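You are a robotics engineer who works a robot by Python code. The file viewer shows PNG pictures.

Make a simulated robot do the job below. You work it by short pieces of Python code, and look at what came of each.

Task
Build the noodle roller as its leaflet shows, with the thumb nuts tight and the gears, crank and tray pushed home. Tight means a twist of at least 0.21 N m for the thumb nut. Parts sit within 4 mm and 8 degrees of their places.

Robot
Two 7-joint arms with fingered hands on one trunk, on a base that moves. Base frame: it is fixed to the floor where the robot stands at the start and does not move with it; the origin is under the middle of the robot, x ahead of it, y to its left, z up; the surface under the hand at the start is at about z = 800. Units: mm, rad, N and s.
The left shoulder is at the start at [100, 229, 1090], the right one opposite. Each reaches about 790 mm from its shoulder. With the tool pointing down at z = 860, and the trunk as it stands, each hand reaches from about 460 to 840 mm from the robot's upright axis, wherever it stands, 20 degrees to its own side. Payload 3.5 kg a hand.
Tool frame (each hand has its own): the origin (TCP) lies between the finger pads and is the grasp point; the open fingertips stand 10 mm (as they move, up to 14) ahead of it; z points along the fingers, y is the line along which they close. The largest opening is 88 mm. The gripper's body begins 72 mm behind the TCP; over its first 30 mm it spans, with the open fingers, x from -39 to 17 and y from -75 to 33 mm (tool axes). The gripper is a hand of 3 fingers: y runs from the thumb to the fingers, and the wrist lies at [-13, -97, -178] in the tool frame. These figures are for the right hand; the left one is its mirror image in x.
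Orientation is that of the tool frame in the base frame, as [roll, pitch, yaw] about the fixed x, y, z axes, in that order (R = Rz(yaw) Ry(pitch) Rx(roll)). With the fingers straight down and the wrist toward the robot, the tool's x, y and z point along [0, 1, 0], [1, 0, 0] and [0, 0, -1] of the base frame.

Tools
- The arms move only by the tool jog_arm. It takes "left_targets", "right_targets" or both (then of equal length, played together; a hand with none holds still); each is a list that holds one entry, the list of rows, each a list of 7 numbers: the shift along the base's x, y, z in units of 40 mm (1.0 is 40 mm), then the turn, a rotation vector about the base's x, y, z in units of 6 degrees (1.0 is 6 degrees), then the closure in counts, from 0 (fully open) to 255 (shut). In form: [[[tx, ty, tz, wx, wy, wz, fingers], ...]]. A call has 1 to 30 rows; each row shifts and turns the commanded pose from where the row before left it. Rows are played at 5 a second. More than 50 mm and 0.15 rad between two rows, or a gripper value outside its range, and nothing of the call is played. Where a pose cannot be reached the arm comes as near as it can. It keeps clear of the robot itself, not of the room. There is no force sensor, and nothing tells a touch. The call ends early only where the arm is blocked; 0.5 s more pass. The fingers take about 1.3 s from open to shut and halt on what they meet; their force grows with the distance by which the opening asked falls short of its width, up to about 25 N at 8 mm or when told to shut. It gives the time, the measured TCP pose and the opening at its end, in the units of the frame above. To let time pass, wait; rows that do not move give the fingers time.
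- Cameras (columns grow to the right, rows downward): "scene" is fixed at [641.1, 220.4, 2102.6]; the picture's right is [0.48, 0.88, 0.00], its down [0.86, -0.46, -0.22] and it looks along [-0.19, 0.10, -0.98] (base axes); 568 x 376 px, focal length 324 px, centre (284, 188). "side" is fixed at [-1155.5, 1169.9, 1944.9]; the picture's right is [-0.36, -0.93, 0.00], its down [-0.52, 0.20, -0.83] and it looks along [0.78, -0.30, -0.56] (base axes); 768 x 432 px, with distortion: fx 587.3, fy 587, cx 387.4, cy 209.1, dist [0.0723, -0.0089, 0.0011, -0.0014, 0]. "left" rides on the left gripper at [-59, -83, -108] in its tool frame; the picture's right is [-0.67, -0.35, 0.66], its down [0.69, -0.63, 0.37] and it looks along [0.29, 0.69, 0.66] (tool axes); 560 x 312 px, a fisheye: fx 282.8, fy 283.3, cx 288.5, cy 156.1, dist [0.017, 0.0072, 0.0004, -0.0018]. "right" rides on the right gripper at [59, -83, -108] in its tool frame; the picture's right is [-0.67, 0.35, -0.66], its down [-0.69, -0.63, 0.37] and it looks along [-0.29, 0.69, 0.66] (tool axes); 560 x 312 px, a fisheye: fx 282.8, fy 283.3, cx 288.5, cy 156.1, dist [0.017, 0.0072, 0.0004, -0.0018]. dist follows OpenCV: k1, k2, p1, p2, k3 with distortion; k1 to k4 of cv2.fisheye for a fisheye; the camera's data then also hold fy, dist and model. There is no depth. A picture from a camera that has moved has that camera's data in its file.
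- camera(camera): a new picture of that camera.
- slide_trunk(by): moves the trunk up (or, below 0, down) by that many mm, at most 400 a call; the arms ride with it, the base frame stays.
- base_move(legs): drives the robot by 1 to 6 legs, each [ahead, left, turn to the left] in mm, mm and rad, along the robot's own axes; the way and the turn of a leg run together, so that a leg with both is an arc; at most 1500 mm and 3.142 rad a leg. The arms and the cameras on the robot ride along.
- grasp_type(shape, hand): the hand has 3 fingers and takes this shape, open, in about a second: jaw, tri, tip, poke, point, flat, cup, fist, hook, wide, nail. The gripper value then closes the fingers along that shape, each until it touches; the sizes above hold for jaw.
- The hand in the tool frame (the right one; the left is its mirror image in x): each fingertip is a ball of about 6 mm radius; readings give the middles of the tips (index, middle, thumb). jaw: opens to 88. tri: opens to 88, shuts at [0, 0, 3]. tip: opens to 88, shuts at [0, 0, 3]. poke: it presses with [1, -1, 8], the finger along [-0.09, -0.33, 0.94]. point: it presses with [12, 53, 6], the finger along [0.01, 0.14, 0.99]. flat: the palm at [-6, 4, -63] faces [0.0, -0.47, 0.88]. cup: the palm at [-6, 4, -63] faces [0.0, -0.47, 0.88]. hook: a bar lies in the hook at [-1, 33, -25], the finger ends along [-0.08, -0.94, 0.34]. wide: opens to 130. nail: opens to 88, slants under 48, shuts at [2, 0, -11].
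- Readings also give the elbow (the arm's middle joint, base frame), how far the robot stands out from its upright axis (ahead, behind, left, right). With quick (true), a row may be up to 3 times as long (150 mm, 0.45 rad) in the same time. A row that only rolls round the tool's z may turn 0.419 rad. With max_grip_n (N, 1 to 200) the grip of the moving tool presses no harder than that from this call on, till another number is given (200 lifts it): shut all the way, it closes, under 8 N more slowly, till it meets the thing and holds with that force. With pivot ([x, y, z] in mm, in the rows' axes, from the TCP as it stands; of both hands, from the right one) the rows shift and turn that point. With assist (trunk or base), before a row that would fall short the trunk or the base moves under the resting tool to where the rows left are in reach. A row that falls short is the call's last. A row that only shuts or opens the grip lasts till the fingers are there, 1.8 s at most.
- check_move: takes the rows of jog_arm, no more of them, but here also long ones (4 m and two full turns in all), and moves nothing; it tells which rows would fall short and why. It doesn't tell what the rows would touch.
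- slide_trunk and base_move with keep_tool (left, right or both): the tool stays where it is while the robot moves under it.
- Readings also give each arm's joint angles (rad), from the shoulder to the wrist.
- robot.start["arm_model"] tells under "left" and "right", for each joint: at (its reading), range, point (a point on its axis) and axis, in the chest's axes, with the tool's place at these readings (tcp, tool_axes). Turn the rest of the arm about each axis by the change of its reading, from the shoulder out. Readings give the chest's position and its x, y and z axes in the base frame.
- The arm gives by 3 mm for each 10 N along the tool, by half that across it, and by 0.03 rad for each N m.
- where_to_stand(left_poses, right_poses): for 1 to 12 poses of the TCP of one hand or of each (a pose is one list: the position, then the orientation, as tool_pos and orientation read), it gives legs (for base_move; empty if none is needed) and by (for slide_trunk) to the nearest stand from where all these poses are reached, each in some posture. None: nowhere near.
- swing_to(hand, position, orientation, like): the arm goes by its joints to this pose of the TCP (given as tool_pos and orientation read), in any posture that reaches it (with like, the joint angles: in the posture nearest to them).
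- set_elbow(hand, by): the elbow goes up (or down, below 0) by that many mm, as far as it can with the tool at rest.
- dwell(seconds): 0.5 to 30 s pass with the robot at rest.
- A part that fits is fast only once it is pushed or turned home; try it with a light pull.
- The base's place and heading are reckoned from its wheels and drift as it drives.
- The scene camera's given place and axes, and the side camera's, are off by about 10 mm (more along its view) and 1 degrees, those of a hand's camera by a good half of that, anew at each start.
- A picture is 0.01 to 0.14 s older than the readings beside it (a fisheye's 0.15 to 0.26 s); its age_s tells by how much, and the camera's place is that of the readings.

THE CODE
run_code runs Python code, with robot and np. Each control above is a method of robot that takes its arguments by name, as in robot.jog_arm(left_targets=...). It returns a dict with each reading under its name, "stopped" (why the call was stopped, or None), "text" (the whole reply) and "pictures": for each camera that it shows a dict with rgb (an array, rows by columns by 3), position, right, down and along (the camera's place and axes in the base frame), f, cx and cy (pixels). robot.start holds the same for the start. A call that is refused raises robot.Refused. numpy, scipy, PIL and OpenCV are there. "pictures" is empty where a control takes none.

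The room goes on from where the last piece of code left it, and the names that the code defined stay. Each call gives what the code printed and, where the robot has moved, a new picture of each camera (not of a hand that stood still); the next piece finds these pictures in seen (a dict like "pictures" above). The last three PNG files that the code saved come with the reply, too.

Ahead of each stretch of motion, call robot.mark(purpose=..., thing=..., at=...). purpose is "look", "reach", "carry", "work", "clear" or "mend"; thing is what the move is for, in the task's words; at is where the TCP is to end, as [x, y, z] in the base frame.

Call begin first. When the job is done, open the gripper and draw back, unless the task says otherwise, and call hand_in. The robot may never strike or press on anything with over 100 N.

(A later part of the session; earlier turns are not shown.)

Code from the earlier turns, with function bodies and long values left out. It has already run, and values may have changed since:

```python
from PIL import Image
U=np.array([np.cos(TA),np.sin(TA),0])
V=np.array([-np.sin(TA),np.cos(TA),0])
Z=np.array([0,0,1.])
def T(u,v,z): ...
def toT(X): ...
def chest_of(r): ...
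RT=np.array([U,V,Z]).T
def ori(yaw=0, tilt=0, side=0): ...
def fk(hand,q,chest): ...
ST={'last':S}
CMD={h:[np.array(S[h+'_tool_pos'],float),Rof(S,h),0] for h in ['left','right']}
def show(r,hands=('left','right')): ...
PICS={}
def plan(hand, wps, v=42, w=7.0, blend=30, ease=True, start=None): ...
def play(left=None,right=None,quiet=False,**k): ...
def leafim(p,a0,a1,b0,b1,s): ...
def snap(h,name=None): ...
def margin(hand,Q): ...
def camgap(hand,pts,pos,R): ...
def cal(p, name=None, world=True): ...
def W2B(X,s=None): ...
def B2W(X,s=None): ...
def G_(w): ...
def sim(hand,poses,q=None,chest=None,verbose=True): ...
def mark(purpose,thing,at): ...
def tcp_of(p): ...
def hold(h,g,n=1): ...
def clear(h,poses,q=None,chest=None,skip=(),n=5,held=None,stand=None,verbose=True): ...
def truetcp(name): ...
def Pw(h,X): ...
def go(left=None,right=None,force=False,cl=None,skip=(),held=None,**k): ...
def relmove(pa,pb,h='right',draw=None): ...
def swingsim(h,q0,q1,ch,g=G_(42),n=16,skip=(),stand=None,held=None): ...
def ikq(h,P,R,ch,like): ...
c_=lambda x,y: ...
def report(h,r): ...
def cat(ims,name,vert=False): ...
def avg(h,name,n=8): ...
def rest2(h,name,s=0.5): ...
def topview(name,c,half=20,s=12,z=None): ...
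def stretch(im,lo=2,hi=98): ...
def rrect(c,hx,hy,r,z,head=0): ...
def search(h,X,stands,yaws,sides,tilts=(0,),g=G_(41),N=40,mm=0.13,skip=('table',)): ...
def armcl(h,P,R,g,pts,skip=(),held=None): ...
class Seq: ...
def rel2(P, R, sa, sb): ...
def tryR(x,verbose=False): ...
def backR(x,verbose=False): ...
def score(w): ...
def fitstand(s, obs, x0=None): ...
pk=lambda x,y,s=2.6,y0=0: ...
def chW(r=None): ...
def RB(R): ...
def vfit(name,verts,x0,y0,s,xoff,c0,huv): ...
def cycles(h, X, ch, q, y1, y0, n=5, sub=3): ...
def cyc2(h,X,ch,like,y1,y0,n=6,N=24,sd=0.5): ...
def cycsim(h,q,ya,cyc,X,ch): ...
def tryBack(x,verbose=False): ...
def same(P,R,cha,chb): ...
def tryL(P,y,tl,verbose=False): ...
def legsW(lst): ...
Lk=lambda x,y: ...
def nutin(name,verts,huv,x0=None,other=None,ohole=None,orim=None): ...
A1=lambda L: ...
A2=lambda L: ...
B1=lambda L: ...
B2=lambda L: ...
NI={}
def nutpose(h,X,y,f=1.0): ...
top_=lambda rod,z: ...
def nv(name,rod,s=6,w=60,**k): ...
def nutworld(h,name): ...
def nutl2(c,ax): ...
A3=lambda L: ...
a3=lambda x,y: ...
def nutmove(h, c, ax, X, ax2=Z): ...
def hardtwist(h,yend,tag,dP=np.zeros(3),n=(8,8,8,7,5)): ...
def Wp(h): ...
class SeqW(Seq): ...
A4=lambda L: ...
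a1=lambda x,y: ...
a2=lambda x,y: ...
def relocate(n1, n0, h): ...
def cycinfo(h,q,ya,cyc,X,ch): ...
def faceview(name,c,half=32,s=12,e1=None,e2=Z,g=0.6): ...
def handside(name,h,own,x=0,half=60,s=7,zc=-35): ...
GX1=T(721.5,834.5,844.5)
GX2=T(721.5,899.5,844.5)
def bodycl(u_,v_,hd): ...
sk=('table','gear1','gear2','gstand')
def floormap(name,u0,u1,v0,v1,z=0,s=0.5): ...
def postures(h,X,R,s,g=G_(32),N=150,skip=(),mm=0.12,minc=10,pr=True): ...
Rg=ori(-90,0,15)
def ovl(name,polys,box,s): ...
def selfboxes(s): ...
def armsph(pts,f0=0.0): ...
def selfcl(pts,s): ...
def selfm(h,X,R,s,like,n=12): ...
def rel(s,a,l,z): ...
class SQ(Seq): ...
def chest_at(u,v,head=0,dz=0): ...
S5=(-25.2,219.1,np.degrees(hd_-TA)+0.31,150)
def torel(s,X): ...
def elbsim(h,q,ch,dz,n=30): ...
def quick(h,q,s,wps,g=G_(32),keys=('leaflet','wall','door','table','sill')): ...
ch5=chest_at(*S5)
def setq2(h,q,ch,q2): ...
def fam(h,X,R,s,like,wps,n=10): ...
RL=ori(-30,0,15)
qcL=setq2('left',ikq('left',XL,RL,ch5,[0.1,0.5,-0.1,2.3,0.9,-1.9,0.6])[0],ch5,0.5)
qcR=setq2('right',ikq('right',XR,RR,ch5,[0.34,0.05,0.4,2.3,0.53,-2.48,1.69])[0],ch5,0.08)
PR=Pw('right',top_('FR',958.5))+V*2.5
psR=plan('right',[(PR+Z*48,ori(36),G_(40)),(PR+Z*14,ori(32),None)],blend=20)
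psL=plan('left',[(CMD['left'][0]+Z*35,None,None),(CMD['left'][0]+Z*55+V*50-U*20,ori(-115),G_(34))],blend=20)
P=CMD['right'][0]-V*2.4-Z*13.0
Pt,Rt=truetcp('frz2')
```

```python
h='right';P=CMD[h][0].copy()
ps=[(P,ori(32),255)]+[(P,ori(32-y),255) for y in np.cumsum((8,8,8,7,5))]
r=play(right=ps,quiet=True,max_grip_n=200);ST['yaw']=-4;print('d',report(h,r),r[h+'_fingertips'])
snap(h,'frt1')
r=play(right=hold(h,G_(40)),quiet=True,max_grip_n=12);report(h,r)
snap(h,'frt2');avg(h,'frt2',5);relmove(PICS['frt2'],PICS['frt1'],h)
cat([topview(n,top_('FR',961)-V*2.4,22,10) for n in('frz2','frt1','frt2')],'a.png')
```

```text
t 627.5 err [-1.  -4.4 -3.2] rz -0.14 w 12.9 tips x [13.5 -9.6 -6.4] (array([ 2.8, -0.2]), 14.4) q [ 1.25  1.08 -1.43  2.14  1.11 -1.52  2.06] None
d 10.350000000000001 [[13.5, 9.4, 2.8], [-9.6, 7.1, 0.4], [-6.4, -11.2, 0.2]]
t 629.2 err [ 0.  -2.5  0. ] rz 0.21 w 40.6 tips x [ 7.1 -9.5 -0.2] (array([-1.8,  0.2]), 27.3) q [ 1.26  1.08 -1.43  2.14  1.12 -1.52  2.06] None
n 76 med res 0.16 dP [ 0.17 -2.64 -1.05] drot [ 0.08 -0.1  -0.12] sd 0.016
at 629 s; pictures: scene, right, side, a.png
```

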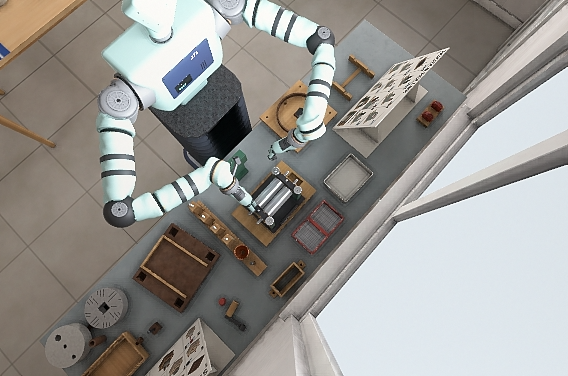

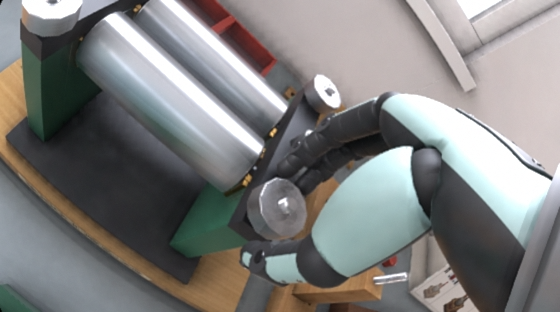

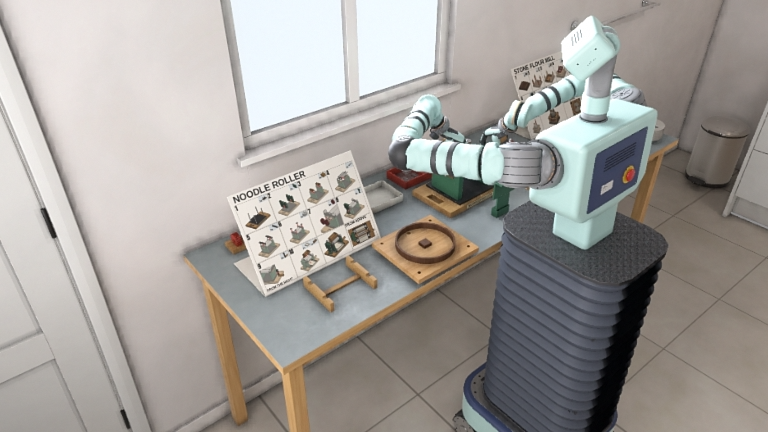

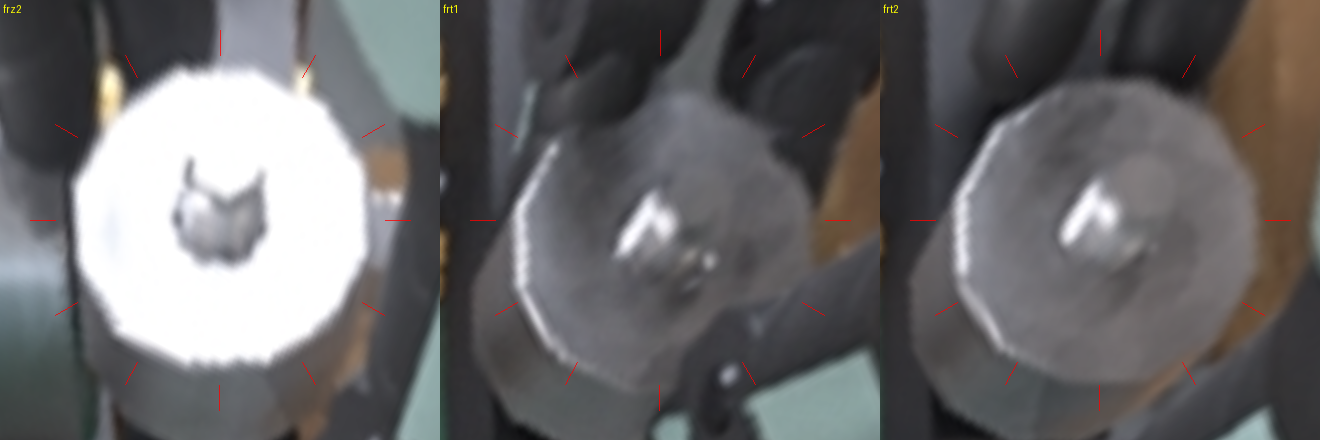

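```python
for n in ['n1q0','n1q1','n1s1','n1s2','fr3','fr4','fr5','fr6','fr7','fr8','fr9','fr10','fr11','fr12','fr13','bl7','bl8','blt1','blt2','fl5','fl6','flt1','flt2','frt1','frt2']:
    p=PICS[n];h=p['cam'];r=p['r'];R=tcp_of(p)[1];y_=RT.T@R[:,1]
    print(n,h,r['time_s'],'yaw %.0f'%np.degrees(np.arctan2(y_[1],y_[0])),r[h+'_width'],r[h+'_fingertips'],toT(B2W(tcp_of(p)[0],p['stand'])).round(1))
cat([topview(n,top_('FR',961),20,6) for n in('fr5','fr6','fr7','fr8','fr9')],'a.png')
cat([topview(n,top_('FR',961),20,6) for n in('fr10','fr11','fr12','fr13','frt2')],'b.png')
```

```text
n1q0 right 331.3 yaw -13 36.9 [[5.3, 25.6, 4.0], [-8.7, 24.5, 3.3], [1.0, -25.8, 3.3]] [547.8  49.8 961.4]
n1q1 right 333.4 yaw -43 19.0 [[7.5, 15.3, 3.1], [-10.6, 17.4, 2.7], [-4.6, -17.1, 1.8]] [547.6  51.8 961.6]
n1s1 right 338.0 yaw -8 17.8 [[8.1, 14.4, 2.7], [-9.3, 15.8, 3.1], [-7.8, -15.6, 0.8]] [547.8  50.3 959.5]
n1s2 right 339.5 yaw -8 39.0 [[4.9, 25.0, 2.8], [-8.9, 25.0, 4.1], [-1.0, -26.5, 2.6]] [547.2  49.7 959. ]
fr3 right 394.0 yaw -45 24.2 [[4.9, 17.9, 2.4], [-9.3, 15.8, 2.5], [1.4, -19.4, 2.2]] [439.9  50.3 959.6]
fr4 right 406.6 yaw -45 21.9 [[4.9, 17.9, 2.4], [-8.5, 16.0, 2.9], [-2.0, -18.3, 2.7]] [438.5  48.8 959.5]
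fr5 right 410.9 yaw -8 15.7 [[6.8, 12.9, 3.1], [-9.4, 12.3, 1.2], [-4.1, -13.5, 1.9]] [438.6  48.6 958. ]
fr6 right 412.0 yaw -32 14.2 [[9.8, 12.6, 2.9], [-8.9, 10.5, 1.7], [-2.2, -13.2, 0.8]] [437.9  48.  959.2]
fr7 right 417.7 yaw 58 18.3 [[8.1, 15.2, 3.2], [-9.6, 15.4, 3.0], [-5.5, -16.2, 1.2]] [440.5  49.3 959. ]
fr8 right 419.0 yaw 13 11.0 [[4.9, 9.6, 2.1], [-9.7, 10.7, 3.1], [12.0, 10.7, -8.0]] [443.6  54.4 959.3]
fr9 right 421.8 yaw 13 40.9 [[5.6, 25.6, 4.7], [-9.7, 25.7, 2.9], [0.6, -26.9, 2.5]] [440.5  50.8 958. ]
fr10 right 424.5 yaw -12 16.1 [[5.7, 10.5, 2.7], [-10.2, 14.6, 2.8], [-3.5, -15.0, 2.4]] [440.2  52.9 958.8]
fr11 right 426.6 yaw -12 39.6 [[5.0, 26.2, 3.5], [-9.6, 26.2, 4.3], [-1.0, -26.2, 2.3]] [439.3  48.2 958.6]
fr12 right 429.8 yaw -12 6.4 [[6.7, 7.6, 2.7], [-9.6, 6.0, 1.5], [-11.9, -1.8, -3.2]] [440.8  45.4 957.7]
fr13 right 432.0 yaw -12 41.1 [[5.1, 26.0, 3.6], [-8.3, 24.9, 2.9], [1.0, -26.6, 3.1]] [440.1  49.4 958.9]
bl7 right 538.0 yaw -5 20.5 [[6.4, 15.1, 3.7], [-9.1, 13.2, 1.7], [-4.9, -13.5, 1.4]] [545.  197.4 956.4]
bl8 right 538.0 yaw -5 20.5 [[6.4, 15.1, 3.7], [-9.1, 13.2, 1.7], [-4.9, -13.5, 1.4]] [544.9 197.5 956.4]
blt1 right 543.9 yaw -5 19.8 [[7.0, 16.4, 2.7], [-9.5, 14.9, 1.6], [-6.6, -16.8, 0.8]] [544.9 199.3 958.6]
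blt2 right 545.2 yaw -5 40.3 [[6.1, 25.5, 3.2], [-9.0, 25.1, 2.4], [-1.2, -26.7, 1.7]] [544.9 199.1 957.2]
fl5 left 587.1 yaw -153 24.4 [[-5.4, 18.5, 2.6], [10.2, 17.2, 3.5], [-0.2, -17.4, 2.4]] [437.7 201.3 959.6]
fl6 left 615.6 yaw -95 23.4 [[-5.5, 17.6, 3.0], [10.2, 17.5, 2.6], [-4.0, -16.2, 1.0]] [437.2 201.3 959. ]
flt1 left 619.8 yaw -136 19.3 [[-0.1, 17.8, 3.5], [10.0, 14.6, 2.5], [-7.0, -16.7, 2.5]] [438.7 199.1 960.1]
flt2 left 621.3 yaw -136 40.6 [[-5.1, 25.9, 2.9], [8.3, 26.0, 2.3], [-1.4, -26.8, 2.6]] [437.9 201.6 960. ]
frt1 right 627.5 yaw -4 12.9 [[13.5, 9.4, 2.8], [-9.6, 7.1, 0.4], [-6.4, -11.2, 0.2]] [437.9  45.6 957.5]
frt2 right 629.2 yaw -4 40.6 [[7.1, 26.0, 2.4], [-9.5, 26.4, 2.6], [-0.2, -27.0, 2.3]] [437.9  48.7 959.7]
at 629 s; pictures: a.png, b.png
```

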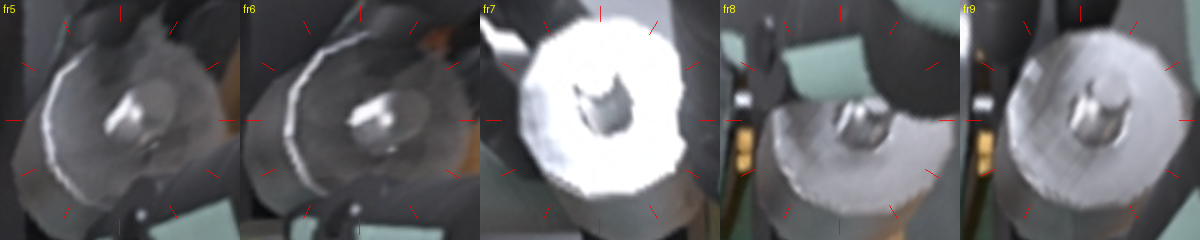

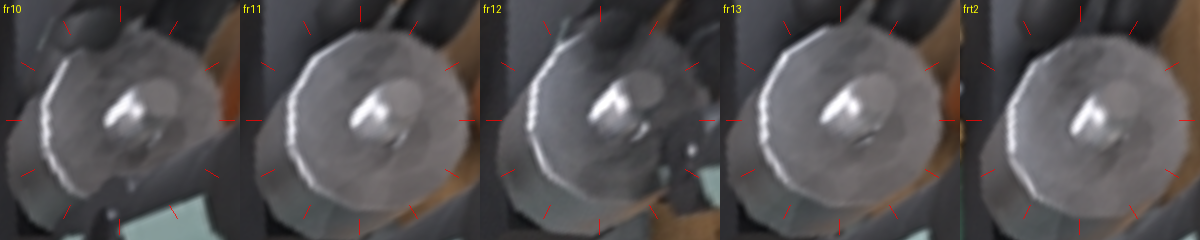

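```python
chn=chest_of(ST['last'])
psR=plan('right',[(CMD['right'][0]+Z*45,ori(-10),G_(32))]);qR1=sim('right',psR)[1]
XL=rel(S5,410,250,960);qcL0=setq2('left',ikq('left',XL,RL,ch5,qcL)[0],ch5,0.55);print(qcL0.round(2))
for o in swingsim('left',ST['last']['left_joint angles'],qcL0,chn,g=G_(32),n=9): print(o)
for o in swingsim('right',qR1,qcR,chn,g=G_(32),n=9): print(o)
def drivesim(seqs,stands):
    for s1 in stands:
        s0=seqs[0].s.copy();th=np.radians(s1[2]-s0[2]);D=np.array(s1[:2])-s0[:2];bc=[]
        for f in np.linspace(0,1,15):
            z=(D[0]+1j*D[1])*((np.exp(1j*th*f)-1)/(np.exp(1j*th)-1) if abs(th)>1e-3 else f);u_,v_=s0[0]+z.real,s0[1]+z.imag;hd=s0[2]+np.degrees(th)*f
            B=toT(rrect(T(u_,v_,0),240,225,90,0,hd));Bd=np.concatenate([np.linspace(B[i],B[i+1],6) for i in range(len(B)-1)])
            bc.append(bodycl(u_,v_,hd)+(round(np.hypot(Bd[:,0]-245,Bd[:,1]-1000).min()-30),))
        print('to',s1,'column/wall/leg',np.min(bc,0))
        for o in seqs: o.move(s1,False)
SB=(225,1335,-70,150);SA=(305,1575,-10,150)
L=SQ('left',qcL0,S5,G_(32));R_=SQ('right',qcR,S5,G_(32))
drivesim([L,R_],[(-30,1230,0,150),SB])
L.jog([(T(700,1020,920),Rg),(GX1+Z*50+V*50,Rg),(GX1+Z*50,Rg)],skip=sk);L.jog([(GX1,Rg)],skip=sk);L.jog([(GX1+Z*50,Rg),(GX1+Z*50+V*50,Rg),(T(700,1020,920),Rg),(rel(SB,375,250,935),ori(-100,0,15))],skip=sk)
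drivesim([L,R_],[(215,1560,-25,150),SA])
```

```text
right ok rows 2 min margin 0.35 j4 row 1 err 0.0 camgap 100 max dq 0.11 elbow zmin 1229 end elb [ 260. -213. 1244.] q [ 1.37  1.08 -1.4   2.16  1.32 -1.67  2.18]
[ 0.19  0.55 -0.08  2.3   1.12 -1.93  0.51]
(np.float64(0.0), array([ 414.,  251., 1016.]), array([ 299.,  567., 1197.]), (49, 'nutFL', 'fing'), 88)
(np.float64(0.12), array([398., 254., 998.]), array([ 287.,  574., 1159.]), (39, 'nutFL', 'fing'), 86)
(np.float64(0.25), array([389., 260., 985.]), array([ 270.,  581., 1122.]), (38, 'nutFL', 'fing'), 85)
(np.float64(0.38), array([387., 271., 976.]), array([ 247.,  588., 1088.]), (42, 'nutFL', 'fing'), 85)
(np.float64(0.5), array([389., 291., 970.]), array([ 220.,  594., 1057.]), (50, 'nutFL', 'fing'), 86)
(np.float64(0.62), array([394., 320., 966.]), array([ 188.,  600., 1029.]), (71, 'nutFL', 'fing'), 88)
(np.float64(0.75), array([397., 361., 963.]), array([ 152.,  605., 1006.]), (97, 'ring', 'thumb'), 89)
(np.float64(0.88), array([394., 414., 960.]), array([113., 608., 987.]), (93, 'ring', 'fing'), 91)
(np.float64(1.0), array([381., 476., 960.]), array([ 71., 610., 974.]), (92, 'ring', 'fing'), 94)
(np.float64(0.0), array([ 439.,   52., 1005.]), array([ 260., -213., 1244.]), (33, 'rod-54-74', 'fing'), 100)
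(np.float64(0.12), array([ 444.,  106., 1031.]), array([ 271., -195., 1202.]), (70, 'nutFR', 'fing'), 100)
(np.float64(0.25), array([ 451.,  140., 1065.]), array([ 273., -176., 1158.]), (100, 'rod-5474', 'thumb'), 100)
(np.float64(0.38), array([ 460.,  146., 1101.]), array([ 265., -158., 1113.]), (123, 'postpins', 'upper'), 100)
(np.float64(0.5), array([ 473.,  120., 1128.]), array([ 249., -139., 1069.]), (81, 'postpins', 'upper'), 100)
(np.float64(0.62), array([ 482.,   65., 1135.]), array([ 224., -119., 1029.]), (54, 'postpins', 'upper'), 100)
(np.float64(0.75), array([ 476.,  -13., 1114.]), array([192., -99., 993.]), (58, 'postpins', 'upper'), 100)
(np.float64(0.88), array([ 441.,  -98., 1065.]), array([154., -76., 964.]), (67, 'postpins', 'fore'), 100)
(np.float64(1.0), array([ 369., -174., 1000.]), array([111., -51., 942.]), (63, 'postpins', 'thumb'), 100)
to (-30, 1230, 0, 150) column/wall/leg [ 17 602   5]
left move n 14 marg (0.21, 4) err 0.0 cg 94 self 96 [('ring', (93, 'fing', 0)), ('gusR', (99, 'fing', 1)), ('gusL', (103, 'fing', 5))] q [ 0.19  0.55 -0.08  2.3   1.12 -1.93  0.51] elb [  71. 1617.  975.] tcp [ 380. 1480.  960.]
right move n 14 marg (0.18, 4) err 0.0 cg 100 self 57 [('postpins', (41, 'thumb', 0)), ('nutFR', (56, 'fing', 2)), ('nutFL', (58, 'fing', 4))] q [ 0.31  0.08  0.38  2.33  0.61 -2.54  1.76] elb [104. 956. 943.] tcp [ 360.  830. 1000.]
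to (225, 1335, -70, 150) column/wall/leg [ 54 247  37]
left move n 14 marg (0.21, 4) err 0.0 cg 94 self 96 [('leaflet', (45, 'knuck', 13)), ('door', (120, 'upper', 13)), ('wall', (122, 'upper', 13))] q [ 0.19  0.55 -0.08  2.3   1.12 -1.93  0.51] elb [ 624. 1372.  975.] tcp [ 600. 1035.  960.]
right move n 14 marg (0.18, 4) err 0.0 cg 100 self 57 [('table', (125, 'upper', 0)), ('cradleL', (155, 'thumb', 0)), ('cradleR', (170, 'fing', 2))] q [ 0.31  0.08  0.38  2.33  0.61 -2.54  1.76] elb [  14. 1116.  943.] tcp [ -17.  832. 1000.]
left jog n 9 marg (0.26, 4) err 0.0 cg 94 self 76 [('sill', (26, 'wrist', 7)), ('leaflet', (36, 'wrist', 8)), ('wall', (59, 'wrist', 7))] q [ 0.73  0.44 -0.14  1.16  0.76 -1.29  0.1 ] elb [ 621. 1209. 1035.] tcp [722. 834. 894.]
left jog n 2 marg (0.81, 2) err 0.0 cg 102 self 73 [('sill', (31, 'wrist', 0)), ('leaflet', (39, 'wrist', 0)), ('gusL', (51, 'cam', 1))] q [ 0.72  0.41 -0.17  1.02  0.7  -1.1   0.02] elb [ 613. 1209. 1029.] tcp [722. 834. 844.]
left jog n 10 marg (0.13, 4) err 0.0 cg 95 self 74 [('sill', (26, 'wrist', 1)), ('leaflet', (36, 'wrist', 1)), ('gusL', (54, 'cam', 0))] q [ 0.03  0.52 -0.09  2.38  1.01 -1.85  0.45] elb [ 602. 1415.  964.] tcp [ 588. 1068.  935.]
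to (215, 1560, -25, 150) column/wall/leg [ 54 239  53]
left move n 14 marg (0.13, 4) err 0.0 cg 95 self 94 [('door', (84, 'fing', 9)), ('wall', (86, 'fing', 9)), ('leaflet', (116, 'knuck', 0))] q [ 0.03  0.52 -0.09  2.38  1.01 -1.85  0.45] elb [ 425. 1883.  964.] tcp [ 661. 1628.  935.]
right move n 14 marg (0.18, 4) err 0.0 cg 100 self 57 [('leaflet', (144, 'fing', 13)), ('table', (145, 'upper', 5)), ('cradleL', (170, 'fing', 8))] q [ 0.31  0.08  0.38  2.33  0.61 -2.54  1.76] elb [ 221. 1256.  943.] tcp [ 399. 1033. 1000.]
to (305, 1575, -10, 150) column/wall/leg [308 262 257]
left move n 14 marg (0.13, 4) err 0.0 cg 95 self 94 [('door', (34, 'fing', 13)), ('wall', (36, 'fing', 13)), ('table', (562, 'fing', 0))] q [ 0.03  0.52 -0.09  2.38  1.01 -1.85  0.45] elb [ 424. 1942.  964.] tcp [ 718. 1756.  935.]
right move n 14 marg (0.18, 4) err 0.0 cg 100 self 57 [('leaflet', (87, 'fing', 7)), ('door', (141, 'cam', 13)), ('wall', (144, 'cam', 13))] q [ 0.31  0.08  0.38  2.33  0.61 -2.54  1.76] elb [ 389. 1282.  943.] tcp [ 620. 1113. 1000.]
at 629 s; pictures: none, as the robot has not moved
```

```python
def swlen(h,q0,q1,ch,n=14):
    P=np.array([fk(h,np.array(q0)*(1-f)+np.array(q1)*f,ch)[0] for f in np.linspace(0,1,n)]);return np.linalg.norm(np.diff(P,axis=0),axis=1).sum(),np.linalg.norm(P[-1]-P[0])
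P0c=CMD['right'][0]
for y0 in(10,-10,-35):
    psR=plan('right',[(P0c+Z*45,ori(y0),G_(32))]);qR1=sim('right',psR,verbose=False)[1]
    for a_,l_,z_,y_ in[(390,-400,1000,-70),(400,-380,1000,-40),(410,-350,990,-20),(420,-330,990,0)]:
        X=rel(S5,a_,l_,z_);R=ori(y_,0,15);q=setq2('right',ikq('right',X,R,ch5,qcR)[0],ch5,0.1)
        o=quick('right',q,SA,[(T(690,1020,930),Rg),(GX2+Z*50,Rg),(GX2,Rg)],keys=('leaflet','wall','door','table'))
        print(y0,(a_,l_,z_,y_),np.round(swlen('right',qR1,q,chn)),q.round(2),'cl',round(o[1]),o[2],round(o[3]),round(o[4],2),o[0].round(2))
```

```text
10 (390, -400, 1000, -70) [538. 237.] [ 0.3   0.1   0.37  2.33  0.64 -2.56  1.8 ] cl 30 leaflet 73 0.35 [ 0.47  0.65  0.14  1.06  0.41 -1.36  1.7 ]
10 (400, -380, 1000, -40) [527. 215.] [ 0.3   0.1   0.51  2.33  0.95 -2.42  1.3 ] cl 31 leaflet 65 0.28 [ 0.5   0.53  0.35  1.06  0.25 -1.35  1.56]
10 (410, -350, 990, -20) [485. 184.] [ 0.3   0.1   0.53  2.28  1.15 -2.38  1.05] cl 31 leaflet 60 0.28 [ 0.53  0.47  0.45  1.07  0.17 -1.34  1.48]
10 (420, -330, 990, 0) [453. 162.] [ 0.38  0.1   0.59  2.17  1.44 -2.52  0.88] cl 31 leaflet 52 0.35 [ 0.56  0.41  0.58  1.07  0.07 -1.31  1.39]
-10 (390, -400, 1000, -70) [541. 237.] [ 0.3   0.1   0.37  2.33  0.64 -2.56  1.8 ] cl 30 leaflet 73 0.35 [ 0.47  0.65  0.14  1.06  0.41 -1.36  1.7 ]
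-10 (400, -380, 1000, -40) [529. 215.] [ 0.3   0.1   0.51  2.33  0.95 -2.42  1.3 ] cl 31 leaflet 65 0.28 [ 0.5   0.53  0.35  1.06  0.25 -1.35  1.56]
-10 (410, -350, 990, -20) [487. 184.] [ 0.3   0.1   0.53  2.28  1.15 -2.38  1.05] cl 31 leaflet 60 0.28 [ 0.53  0.47  0.45  1.07  0.17 -1.34  1.48]
-10 (420, -330, 990, 0) [455. 162.] [ 0.38  0.1   0.59  2.17  1.44 -2.52  0.88] cl 31 leaflet 52 0.35 [ 0.56  0.41  0.58  1.07  0.07 -1.31  1.39]
-35 (390, -400, 1000, -70) [569. 237.] [ 0.3   0.1   0.37  2.33  0.64 -2.56  1.8 ] cl 30 leaflet 73 0.35 [ 0.47  0.65  0.14  1.06  0.41 -1.36  1.7 ]
-35 (400, -380, 1000, -40) [558. 215.] [ 0.3   0.1   0.51  2.33  0.95 -2.42  1.3 ] cl 31 leaflet 65 0.28 [ 0.5   0.53  0.35  1.06  0.25 -1.35  1.56]
-35 (410, -350, 990, -20) [518. 184.] [ 0.3   0.1   0.53  2.28  1.15 -2.38  1.05] cl 31 leaflet 60 0.28 [ 0.53  0.47  0.45  1.07  0.17 -1.34  1.48]
-35 (420, -330, 990, 0) [486. 162.] [ 0.38  0.1   0.59  2.17  1.44 -2.52  0.88] cl 31 leaflet 52 0.35 [ 0.56  0.41  0.58  1.07  0.07 -1.31  1.39]
at 629 s; pictures: none, as the robot has not moved
```

```python
X=rel(S5,410,-350,1005);R=ori(-4,0,15)
psR=plan('right',[(P0c+Z*40,ori(-4),G_(34)),(W2B(X),RB(R),G_(32))]);qR1=sim('right',psR)[1];clear('right',psR,skip=('nutFR','rod-54-74'))
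for de in(-150,-200,-230,-260,-280):
    q=elbsim('right',qR1,chn,de);print(de,q.round(2),round(margin('right',q)[0],2),round(camgap('right',fk('right',q,chn)[2],*fk('right',q,chn)[:2])))
    for s in(SA,(305,1620,-10,150),(320,1560,-15,150)):
        o=quick('right',q,s,[(T(690,1020,930),Rg),(GX2+Z*50,Rg),(GX2,Rg)],keys=('leaflet','wall','door','table'))
        print('   ',s,'cl',round(o[1]),o[2],round(o[3]),round(o[4],2),o[0].round(2))
XL=rel(S5,410,250,960)
psL=plan('left',[(W2B(XL),RB(RL),G_(32))]);qL1=sim('left',psL)[1];clear('left',psL)
for de in(-150,-200,-230):
    q=elbsim('left',qL1,chn,de);print(de,q.round(2))
    o=quick('left',q,SB,[(T(700,1020,920),Rg),(GX1+Z*50+V*50,Rg),(GX1+Z*50,Rg),(GX1,Rg)],keys=('leaflet','wall','door','table'));print('   cl',round(o[1]),o[2],round(o[3]),round(o[4],2),o[0].round(2))
```

```text
right ok rows 7 min margin 0.24 j4 row 3 err 0.0 camgap 100 max dq 0.23 elbow zmin 1229 end elb [  71. -312. 1306.] q [ 1.05  1.83 -1.37  2.22  1.16 -0.59  1.38]
  clear: [('pinR', (25, 'fing', 0)), ('capR', (26, 'fing', 0)), ('rollF2', (31, 'fing', 0)), ('rollF', (36, 'fing', 0)), ('frameR', (40, 'fing', 0))]
-150 [ 0.02  1.34 -0.01  2.17  1.42 -1.19  1.15] 0.34 100
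    (305, 1575, -10, 150) cl 19 leaflet 134 0.35 [ 0.51  0.94 -0.39  1.07  0.74 -1.28  2.01]
    (305, 1620, -10, 150) cl 26 leaflet 131 0.36 [ 0.61  0.92 -0.38  0.8   0.73 -1.11  1.79]
    (320, 1560, -15, 150) cl 18 leaflet 128 0.35 [ 0.59  0.88 -0.48  1.1   0.73 -1.33  2.05]
-200 [ 0.03  1.15  0.09  2.18  1.44 -1.4   1.12] 0.34 100
    (305, 1575, -10, 150) cl 21 leaflet 131 0.35 [ 0.49  0.88 -0.27  1.06  0.68 -1.31  1.95]
    (305, 1620, -10, 150) cl 28 leaflet 128 0.36 [ 0.59  0.87 -0.25  0.8   0.66 -1.13  1.74]
    (320, 1560, -15, 150) cl 20 leaflet 124 0.35 [ 0.56  0.83 -0.37  1.1   0.67 -1.35  1.99]
-230 [ 0.05  1.04  0.14  2.18  1.46 -1.53  1.1 ] 0.34 100
    (305, 1575, -10, 150) cl 23 leaflet 127 0.35 [ 0.48  0.83 -0.19  1.06  0.63 -1.33  1.9 ]
    (305, 1620, -10, 150) cl 29 leaflet 126 0.36 [ 0.59  0.84 -0.16  0.8   0.6  -1.14  1.7 ]
    (320, 1560, -15, 150) cl 22 leaflet 121 0.35 [ 0.54  0.78 -0.28  1.1   0.62 -1.37  1.95]
-260 [ 0.07  0.91  0.2   2.18  1.47 -1.67  1.09] 0.33 100
    (305, 1575, -10, 150) cl 25 leaflet 117 0.34 [ 0.47  0.78 -0.09  1.06  0.56 -1.34  1.85]
    (305, 1620, -10, 150) cl 31 leaflet 122 0.36 [ 0.58  0.8  -0.06  0.8   0.54 -1.16  1.66]
    (320, 1560, -15, 150) cl 24 leaflet 110 0.34 [ 0.53  0.73 -0.19  1.1   0.56 -1.38  1.89]
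-280 [ 0.1   0.81  0.25  2.18  1.48 -1.79  1.08] 0.33 100
    (305, 1575, -10, 150) cl 27 leaflet 108 0.34 [ 0.47  0.73 -0.01  1.06  0.51 -1.35  1.8 ]
    (305, 1620, -10, 150) cl 31 leaflet 114 0.36 [ 0.58  0.76  0.02  0.8   0.48 -1.17  1.62]
    (320, 1560, -15, 150) cl 26 leaflet 102 0.34 [ 0.52  0.68 -0.1   1.1   0.51 -1.39  1.84]
left ok rows 14 min margin 0.18 j4 row 13 err 0.0 camgap 90 max dq 0.17 elbow zmin 1196 end elb [ 139.  731. 1213.] q [ 0.86  1.42 -1.13  2.34  0.93 -1.16  1.12]
  clear: [('nutFL', (48, 'fing', 0)), ('rod-5474', (51, 'fing', 0)), ('capL', (63, 'fing', 0)), ('frameL', (76, 'fing', 0)), ('pinL', (87, 'fing', 0))]
-150 [ 0.3   0.98 -0.36  2.31  1.11 -1.6   0.76]
   cl 31 door 87 0.33 [ 0.78  0.58 -0.51  1.02  0.86 -1.    0.2 ]
-200 [ 0.22  0.76 -0.21  2.3   1.12 -1.78  0.64]
   cl 36 leaflet 80 0.33 [ 0.74  0.49 -0.33  1.02  0.78 -1.06  0.11]
-230 [ 0.2   0.6  -0.12  2.3   1.12 -1.9   0.55]
   cl 36 leaflet 75 0.33 [ 0.72  0.43 -0.21  1.02  0.72 -1.09  0.04]
at 629 s; pictures: none, as the robot has not moved
```

```python
res_=[]
for a_,l_,y_ in[(410,-350,-4),(410,-350,30),(410,-250,10),(380,-450,0)]:
    X=rel(S5,a_,l_,1005);R=ori(y_,0,15)
    psR=plan('right',[(P0c+Z*40,ori(-4),G_(34)),(W2B(X),RB(R),G_(32))]);ok,q=sim('right',psR,verbose=False)
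    for u_ in(280,320):
      for v_ in(1600,1650,1690):
        for hd in(10,0,-12):
            s=(u_,v_,hd,150)
            if toT(fk('right',q,chest_at(*s))[0])[0]>730: continue
            o=quick('right',q,s,[(T(690,1020,930),Rg),(GX2+Z*50,Rg),(GX2,Rg)],keys=('leaflet','wall','door','table'))
            if o[5]<1: res_.append((round(min(o[1],o[4]*200)),(a_,l_,y_),ok,s,round(o[1]),o[2],round(o[4],2),o[0].round(2)))
for o in sorted(res_,key=lambda a:-a[0])[:12]: print(o)
```

```text
(31, (410, -350, 30), np.True_, (280, 1650, 0, 150), 31, 'leaflet', np.float64(0.41), array([ 0.82,  1.23, -1.49,  0.65,  1.46, -0.66,  1.87]))
(31, (410, -250, 10), np.True_, (280, 1650, 10, 150), 31, 'leaflet', np.float64(0.16), array([ 0.62,  1.47, -1.58,  0.84,  1.49, -0.5 ,  2.02]))
(31, (410, -250, 10), np.True_, (280, 1690, 10, 150), 31, 'leaflet', np.float64(0.17), array([ 0.56,  1.2 , -1.36,  0.2 ,  2.08, -0.57,  1.22]))
(31, (380, -450, 0), np.True_, (280, 1650, 0, 150), 31, 'leaflet', np.float64(0.41), array([ 0.83,  1.23, -1.51,  0.65,  1.47, -0.65,  1.87]))
(31, (380, -450, 0), np.True_, (320, 1650, 0, 150), 31, 'leaflet', np.float64(0.34), array([ 0.82,  1.39, -1.64,  0.92,  1.33, -0.59,  2.12]))
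(31, (380, -450, 0), np.True_, (320, 1690, 0, 150), 31, 'leaflet', np.float64(0.48), array([ 0.76,  1.24, -1.56,  0.52,  1.74, -0.53,  1.57]))
(30, (410, -350, -4), np.True_, (280, 1650, 0, 150), 30, 'leaflet', np.float64(0.3), array([ 0.8 ,  1.23, -1.44,  0.65,  1.44, -0.67,  1.87]))
(30, (410, -250, 10), np.True_, (280, 1650, 0, 150), 30, 'leaflet', np.float64(0.22), array([ 0.78,  1.23, -1.38,  0.65,  1.41, -0.69,  1.86]))
(29, (410, -350, -4), np.True_, (320, 1650, -12, 150), 29, 'leaflet', np.float64(0.33), array([ 0.94,  1.03, -1.36,  0.59,  1.31, -0.75,  1.81]))
(29, (410, -350, 30), np.True_, (320, 1650, -12, 150), 29, 'leaflet', np.float64(0.48), array([ 0.95,  1.04, -1.41,  0.59,  1.33, -0.74,  1.82]))
(29, (410, -250, 10), np.True_, (320, 1650, -12, 150), 29, 'leaflet', np.float64(0.24), array([ 0.92,  1.03, -1.31,  0.59,  1.28, -0.77,  1.81]))
(29, (380, -450, 0), np.True_, (320, 1650, -12, 150), 29, 'leaflet', np.float64(0.48), array([ 0.94,  1.03, -1.38,  0.59,  1.32, -0.75,  1.81]))
at 629 s; pictures: none, as the robot has not moved
```

```python
SA=(290,1645,0,150)
X=rel(S5,395,-380,1015);R=ori(15,0,15)
psR=plan('right',[(P0c+Z*40,ori(-4),G_(34)),(W2B(X),RB(R),G_(32))])
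psL=plan('left',[(W2B(XL),RB(RL),G_(32))],w=8)
mark('clear','thumb nuts',W2B(X))
r=go(left=psL,right=psR,skip=('nutFR','rod-54-74'),cl=10)
mark('reach','gears',W2B(XL))
r=robot.set_elbow(hand='left',by=-215);ST['last']=r;show(r);print(r['stands out'],r['stopped'])
```

```text
left ok rows 12 min margin 0.18 j4 row 11 err 0.0 camgap 91 max dq 0.20 elbow zmin 1196 end elb [ 140.  731. 1214.] q [ 0.86  1.42 -1.13  2.34  0.93 -1.15  1.12]
  clear: [('nutFL', (48, 'fing', 0)), ('rod-5474', (51, 'fing', 0)), ('capL', (64, 'fing', 0)), ('frameL', (76, 'fing', 0))]
right ok rows 8 min margin 0.25 j4 row 3 err 0.1 camgap 100 max dq 0.54 elbow zmin 1228 end elb [  53. -311. 1318.] q [ 1.08  1.9  -1.43  2.07  2.1  -0.47  0.11]
  clear: [('capR', (25, 'fing', 0)), ('pinR', (25, 'fing', 0)), ('rollF2', (30, 'fing', 0)), ('rollF', (35, 'fing', 0))]
t 632.7 stopped None base [-95.9, 197.7, 0.333] chest [-102.7, 190.7, 1228.9]
left T [381.  468.6 959.7] err [ 0.3 -2.2 -0.3] rot err [ 0.03  0.15 -0.09] w 33.7 elb [ 140.  731. 1214.] q [ 0.85  1.41 -1.12  2.34  0.94 -1.18  1.12]
right T [ 371.  -160.7 1012.1] err [ 1.  -1.4 -2.9] rot err [-0.01 -0.15 -0.13] w 33.9 elb [  47. -311. 1319.] q [ 1.03  1.9  -1.39  2.07  2.09 -0.46  0.11]
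t 634.3 stopped None base [-95.9, 197.7, 0.333] chest [-103.3, 191.8, 1229.1]
left T [380.5 468.3 959.5] err [-0.2 -2.5 -0.5] rot err [-0.01  0.3  -0.06] w 33.7 elb [ 76. 639. 998.] q [ 0.21  0.69 -0.17  2.31  1.13 -1.84  0.61]
right T [ 370.8 -161.2 1011.8] err [ 0.8 -1.9 -3.2] rot err [ 0.08 -0.24 -0.16] w 33.9 elb [  47. -311. 1319.] q [ 1.03  1.9  -1.39  2.07  2.09 -0.46  0.11]
[458.0, 249.0, 498.0, 598.0] None
at 634 s; pictures: scene, right, left, side
```

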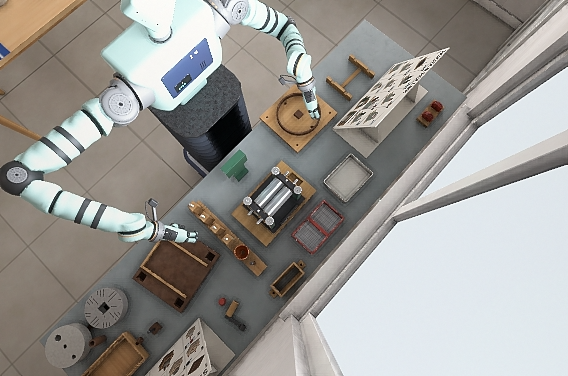

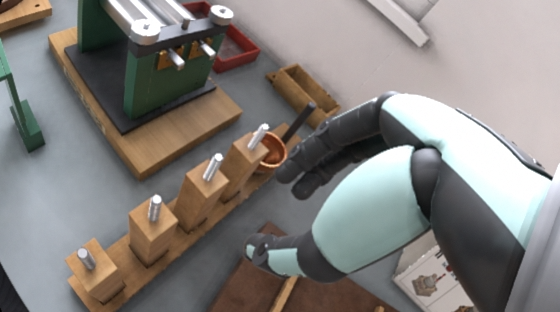

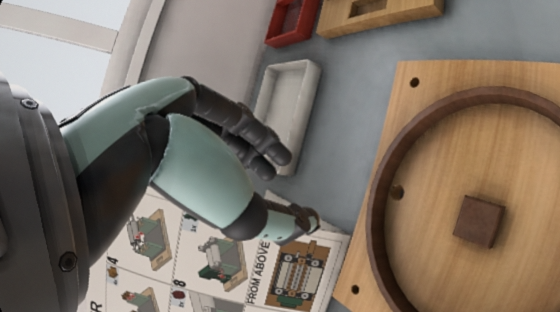

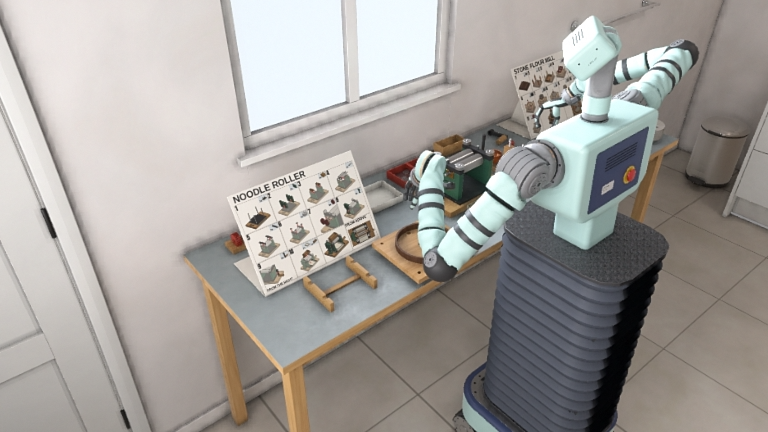

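```python
for h,n in(('left','t0L'),('right','t0R')): snap(h,n);avg(h,n,8)
Image.fromarray(leafim(cal('t0L'),0.45,1,0,0.75,7)).save('a.png')
r=ST['last']
L=SQ('left',r['left_joint angles'],S5,G_(32));R_=SQ('right',r['right_joint angles'],S5,G_(32))
M1=(-70,1240,0,150);SB=(222,1340,-70,150)
drivesim([L,R_],[M1,SB])
L.jog([(T(700,1020,920),Rg),(GX1+Z*50+V*50,Rg),(GX1+Z*50,Rg)],skip=sk);L.jog([(GX1,Rg)],skip=sk);L.jog([(GX1+Z*50,Rg),(GX1+Z*50+V*50,Rg),(T(700,1020,920),Rg),(rel(SB,385,250,945),ori(-100,0,15))],skip=sk)
drivesim([L,R_],[SA])
R_.jog([(T(690,1020,930),Rg),(GX2+Z*50,Rg)],skip=sk);R_.jog([(GX2,Rg)],skip=sk)
print(legsW([M1[:3],SB[:3]]))
```

```text
to (-70, 1240, 0, 150) column/wall/leg [ 17 602  32]
left move n 14 marg (0.2, 4) err 0.0 cg 98 self 109 [('ring', (93, 'fing', 0)), ('gusR', (105, 'fing', 1)), ('cradleR', (115, 'fing', 2))] q [ 0.21  0.69 -0.17  2.31  1.13 -1.84  0.61] elb [  38. 1659.  999.] tcp [ 339. 1485.  961.]
right move n 14 marg (0.45, 4) err 0.0 cg 100 self 159 [('postpins', (51, 'fing', 0)), ('nutFR', (55, 'fing', 2)), ('rod-54-74', (59, 'fing', 2))] q [ 1.03  1.9  -1.39  2.07  2.09 -0.46  0.11] elb [   2.  707. 1318.] tcp [ 325.  857. 1013.]
to (222, 1340, -70, 150) column/wall/leg [ 60 250  58]
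left move n 14 marg (0.2, 4) err 0.0 cg 98 self 109 [('leaflet', (48, 'fing', 13)), ('door', (91, 'upper', 13)), ('wall', (93, 'upper', 13))] q [ 0.21  0.69 -0.17  2.31  1.13 -1.84  0.61] elb [ 653. 1382.  999.] tcp [ 592. 1040.  961.]
right move n 14 marg (0.45, 4) err 0.0 cg 100 self 159 [('cradleL', (165, 'fing', 1)), ('gusL', (177, 'fing', 0)), ('cradle', (195, 'fing', 1))] q [ 1.03  1.9  -1.39  2.07  2.09 -0.46  0.11] elb [-254. 1090. 1318.] tcp [  -3.  838. 1013.]
left jog n 9 marg (0.26, 4) err 0.0 cg 99 self 81 [('sill', (26, 'wrist', 7)), ('leaflet', (36, 'wrist', 8)), ('wall', (59, 'wrist', 7))] q [ 0.77  0.49 -0.24  1.12  0.82 -1.24  0.14] elb [ 630. 1212. 1048.] tcp [722. 834. 894.]
left jog n 2 marg (0.86, 2) err 0.0 cg 102 self 77 [('sill', (31, 'wrist', 0)), ('leaflet', (39, 'wrist', 0)), ('gusL', (51, 'cam', 1))] q [ 0.76  0.46 -0.28  0.98  0.75 -1.05  0.05] elb [ 620. 1210. 1040.] tcp [722. 834. 844.]
left jog n 10 marg (0.15, 4) err 0.0 cg 99 self 79 [('sill', (26, 'wrist', 1)), ('leaflet', (36, 'wrist', 1)), ('gusL', (54, 'cam', 0))] q [ 0.1   0.68 -0.16  2.37  1.05 -1.8   0.58] elb [ 641. 1412.  991.] tcp [ 589. 1064.  945.]
to (290, 1645, 0, 150) column/wall/leg [ 60 208  57]
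left move n 14 marg (0.15, 4) err 0.0 cg 99 self 109 [('door', (-4, 'fing', 8)), ('wall', (-2, 'fing', 8)), ('leaflet', (126, 'knuck', 0))] q [ 0.1   0.68 -0.16  2.37  1.05 -1.8   0.58] elb [ 366. 2064.  991.] tcp [ 675. 1895.  945.]
right move n 14 marg (0.45, 4) err 0.0 cg 100 self 159 [('leaflet', (49, 'fing', 8)), ('door', (63, 'fing', 13)), ('wall', (66, 'fing', 13))] q [ 1.03  1.9  -1.39  2.07  2.09 -0.46  0.11] elb [ 362. 1112. 1318.] tcp [ 685. 1262. 1013.]
right jog n 19 marg (0.37, 7) err 0.0 cg 100 self 155 [('leaflet', (28, 'wrist', 18)), ('wall', (30, 'cam', 18)), ('sill', (54, 'cam', 18))] q [ 0.87  1.44 -1.49  0.96  1.38 -0.76  2.04] elb [ 452. 1123. 1211.] tcp [722. 900. 894.]
right jog n 2 marg (0.74, 4) err 0.0 cg 100 self 150 [('leaflet', (27, 'fore', 0)), ('wall', (30, 'cam', 0)), ('sill', (60, 'cam', 0))] q [ 0.81  1.3  -1.5   0.78  1.38 -0.66  1.99] elb [ 468. 1136. 1171.] tcp [722. 900. 844.]
[[-38.783295470509486, 1021.197098349578, -0.012002078723202914], [193.6560200977968, 265.6132467858753, -1.2217304763960306]]
at 634 s; pictures: a.png
```

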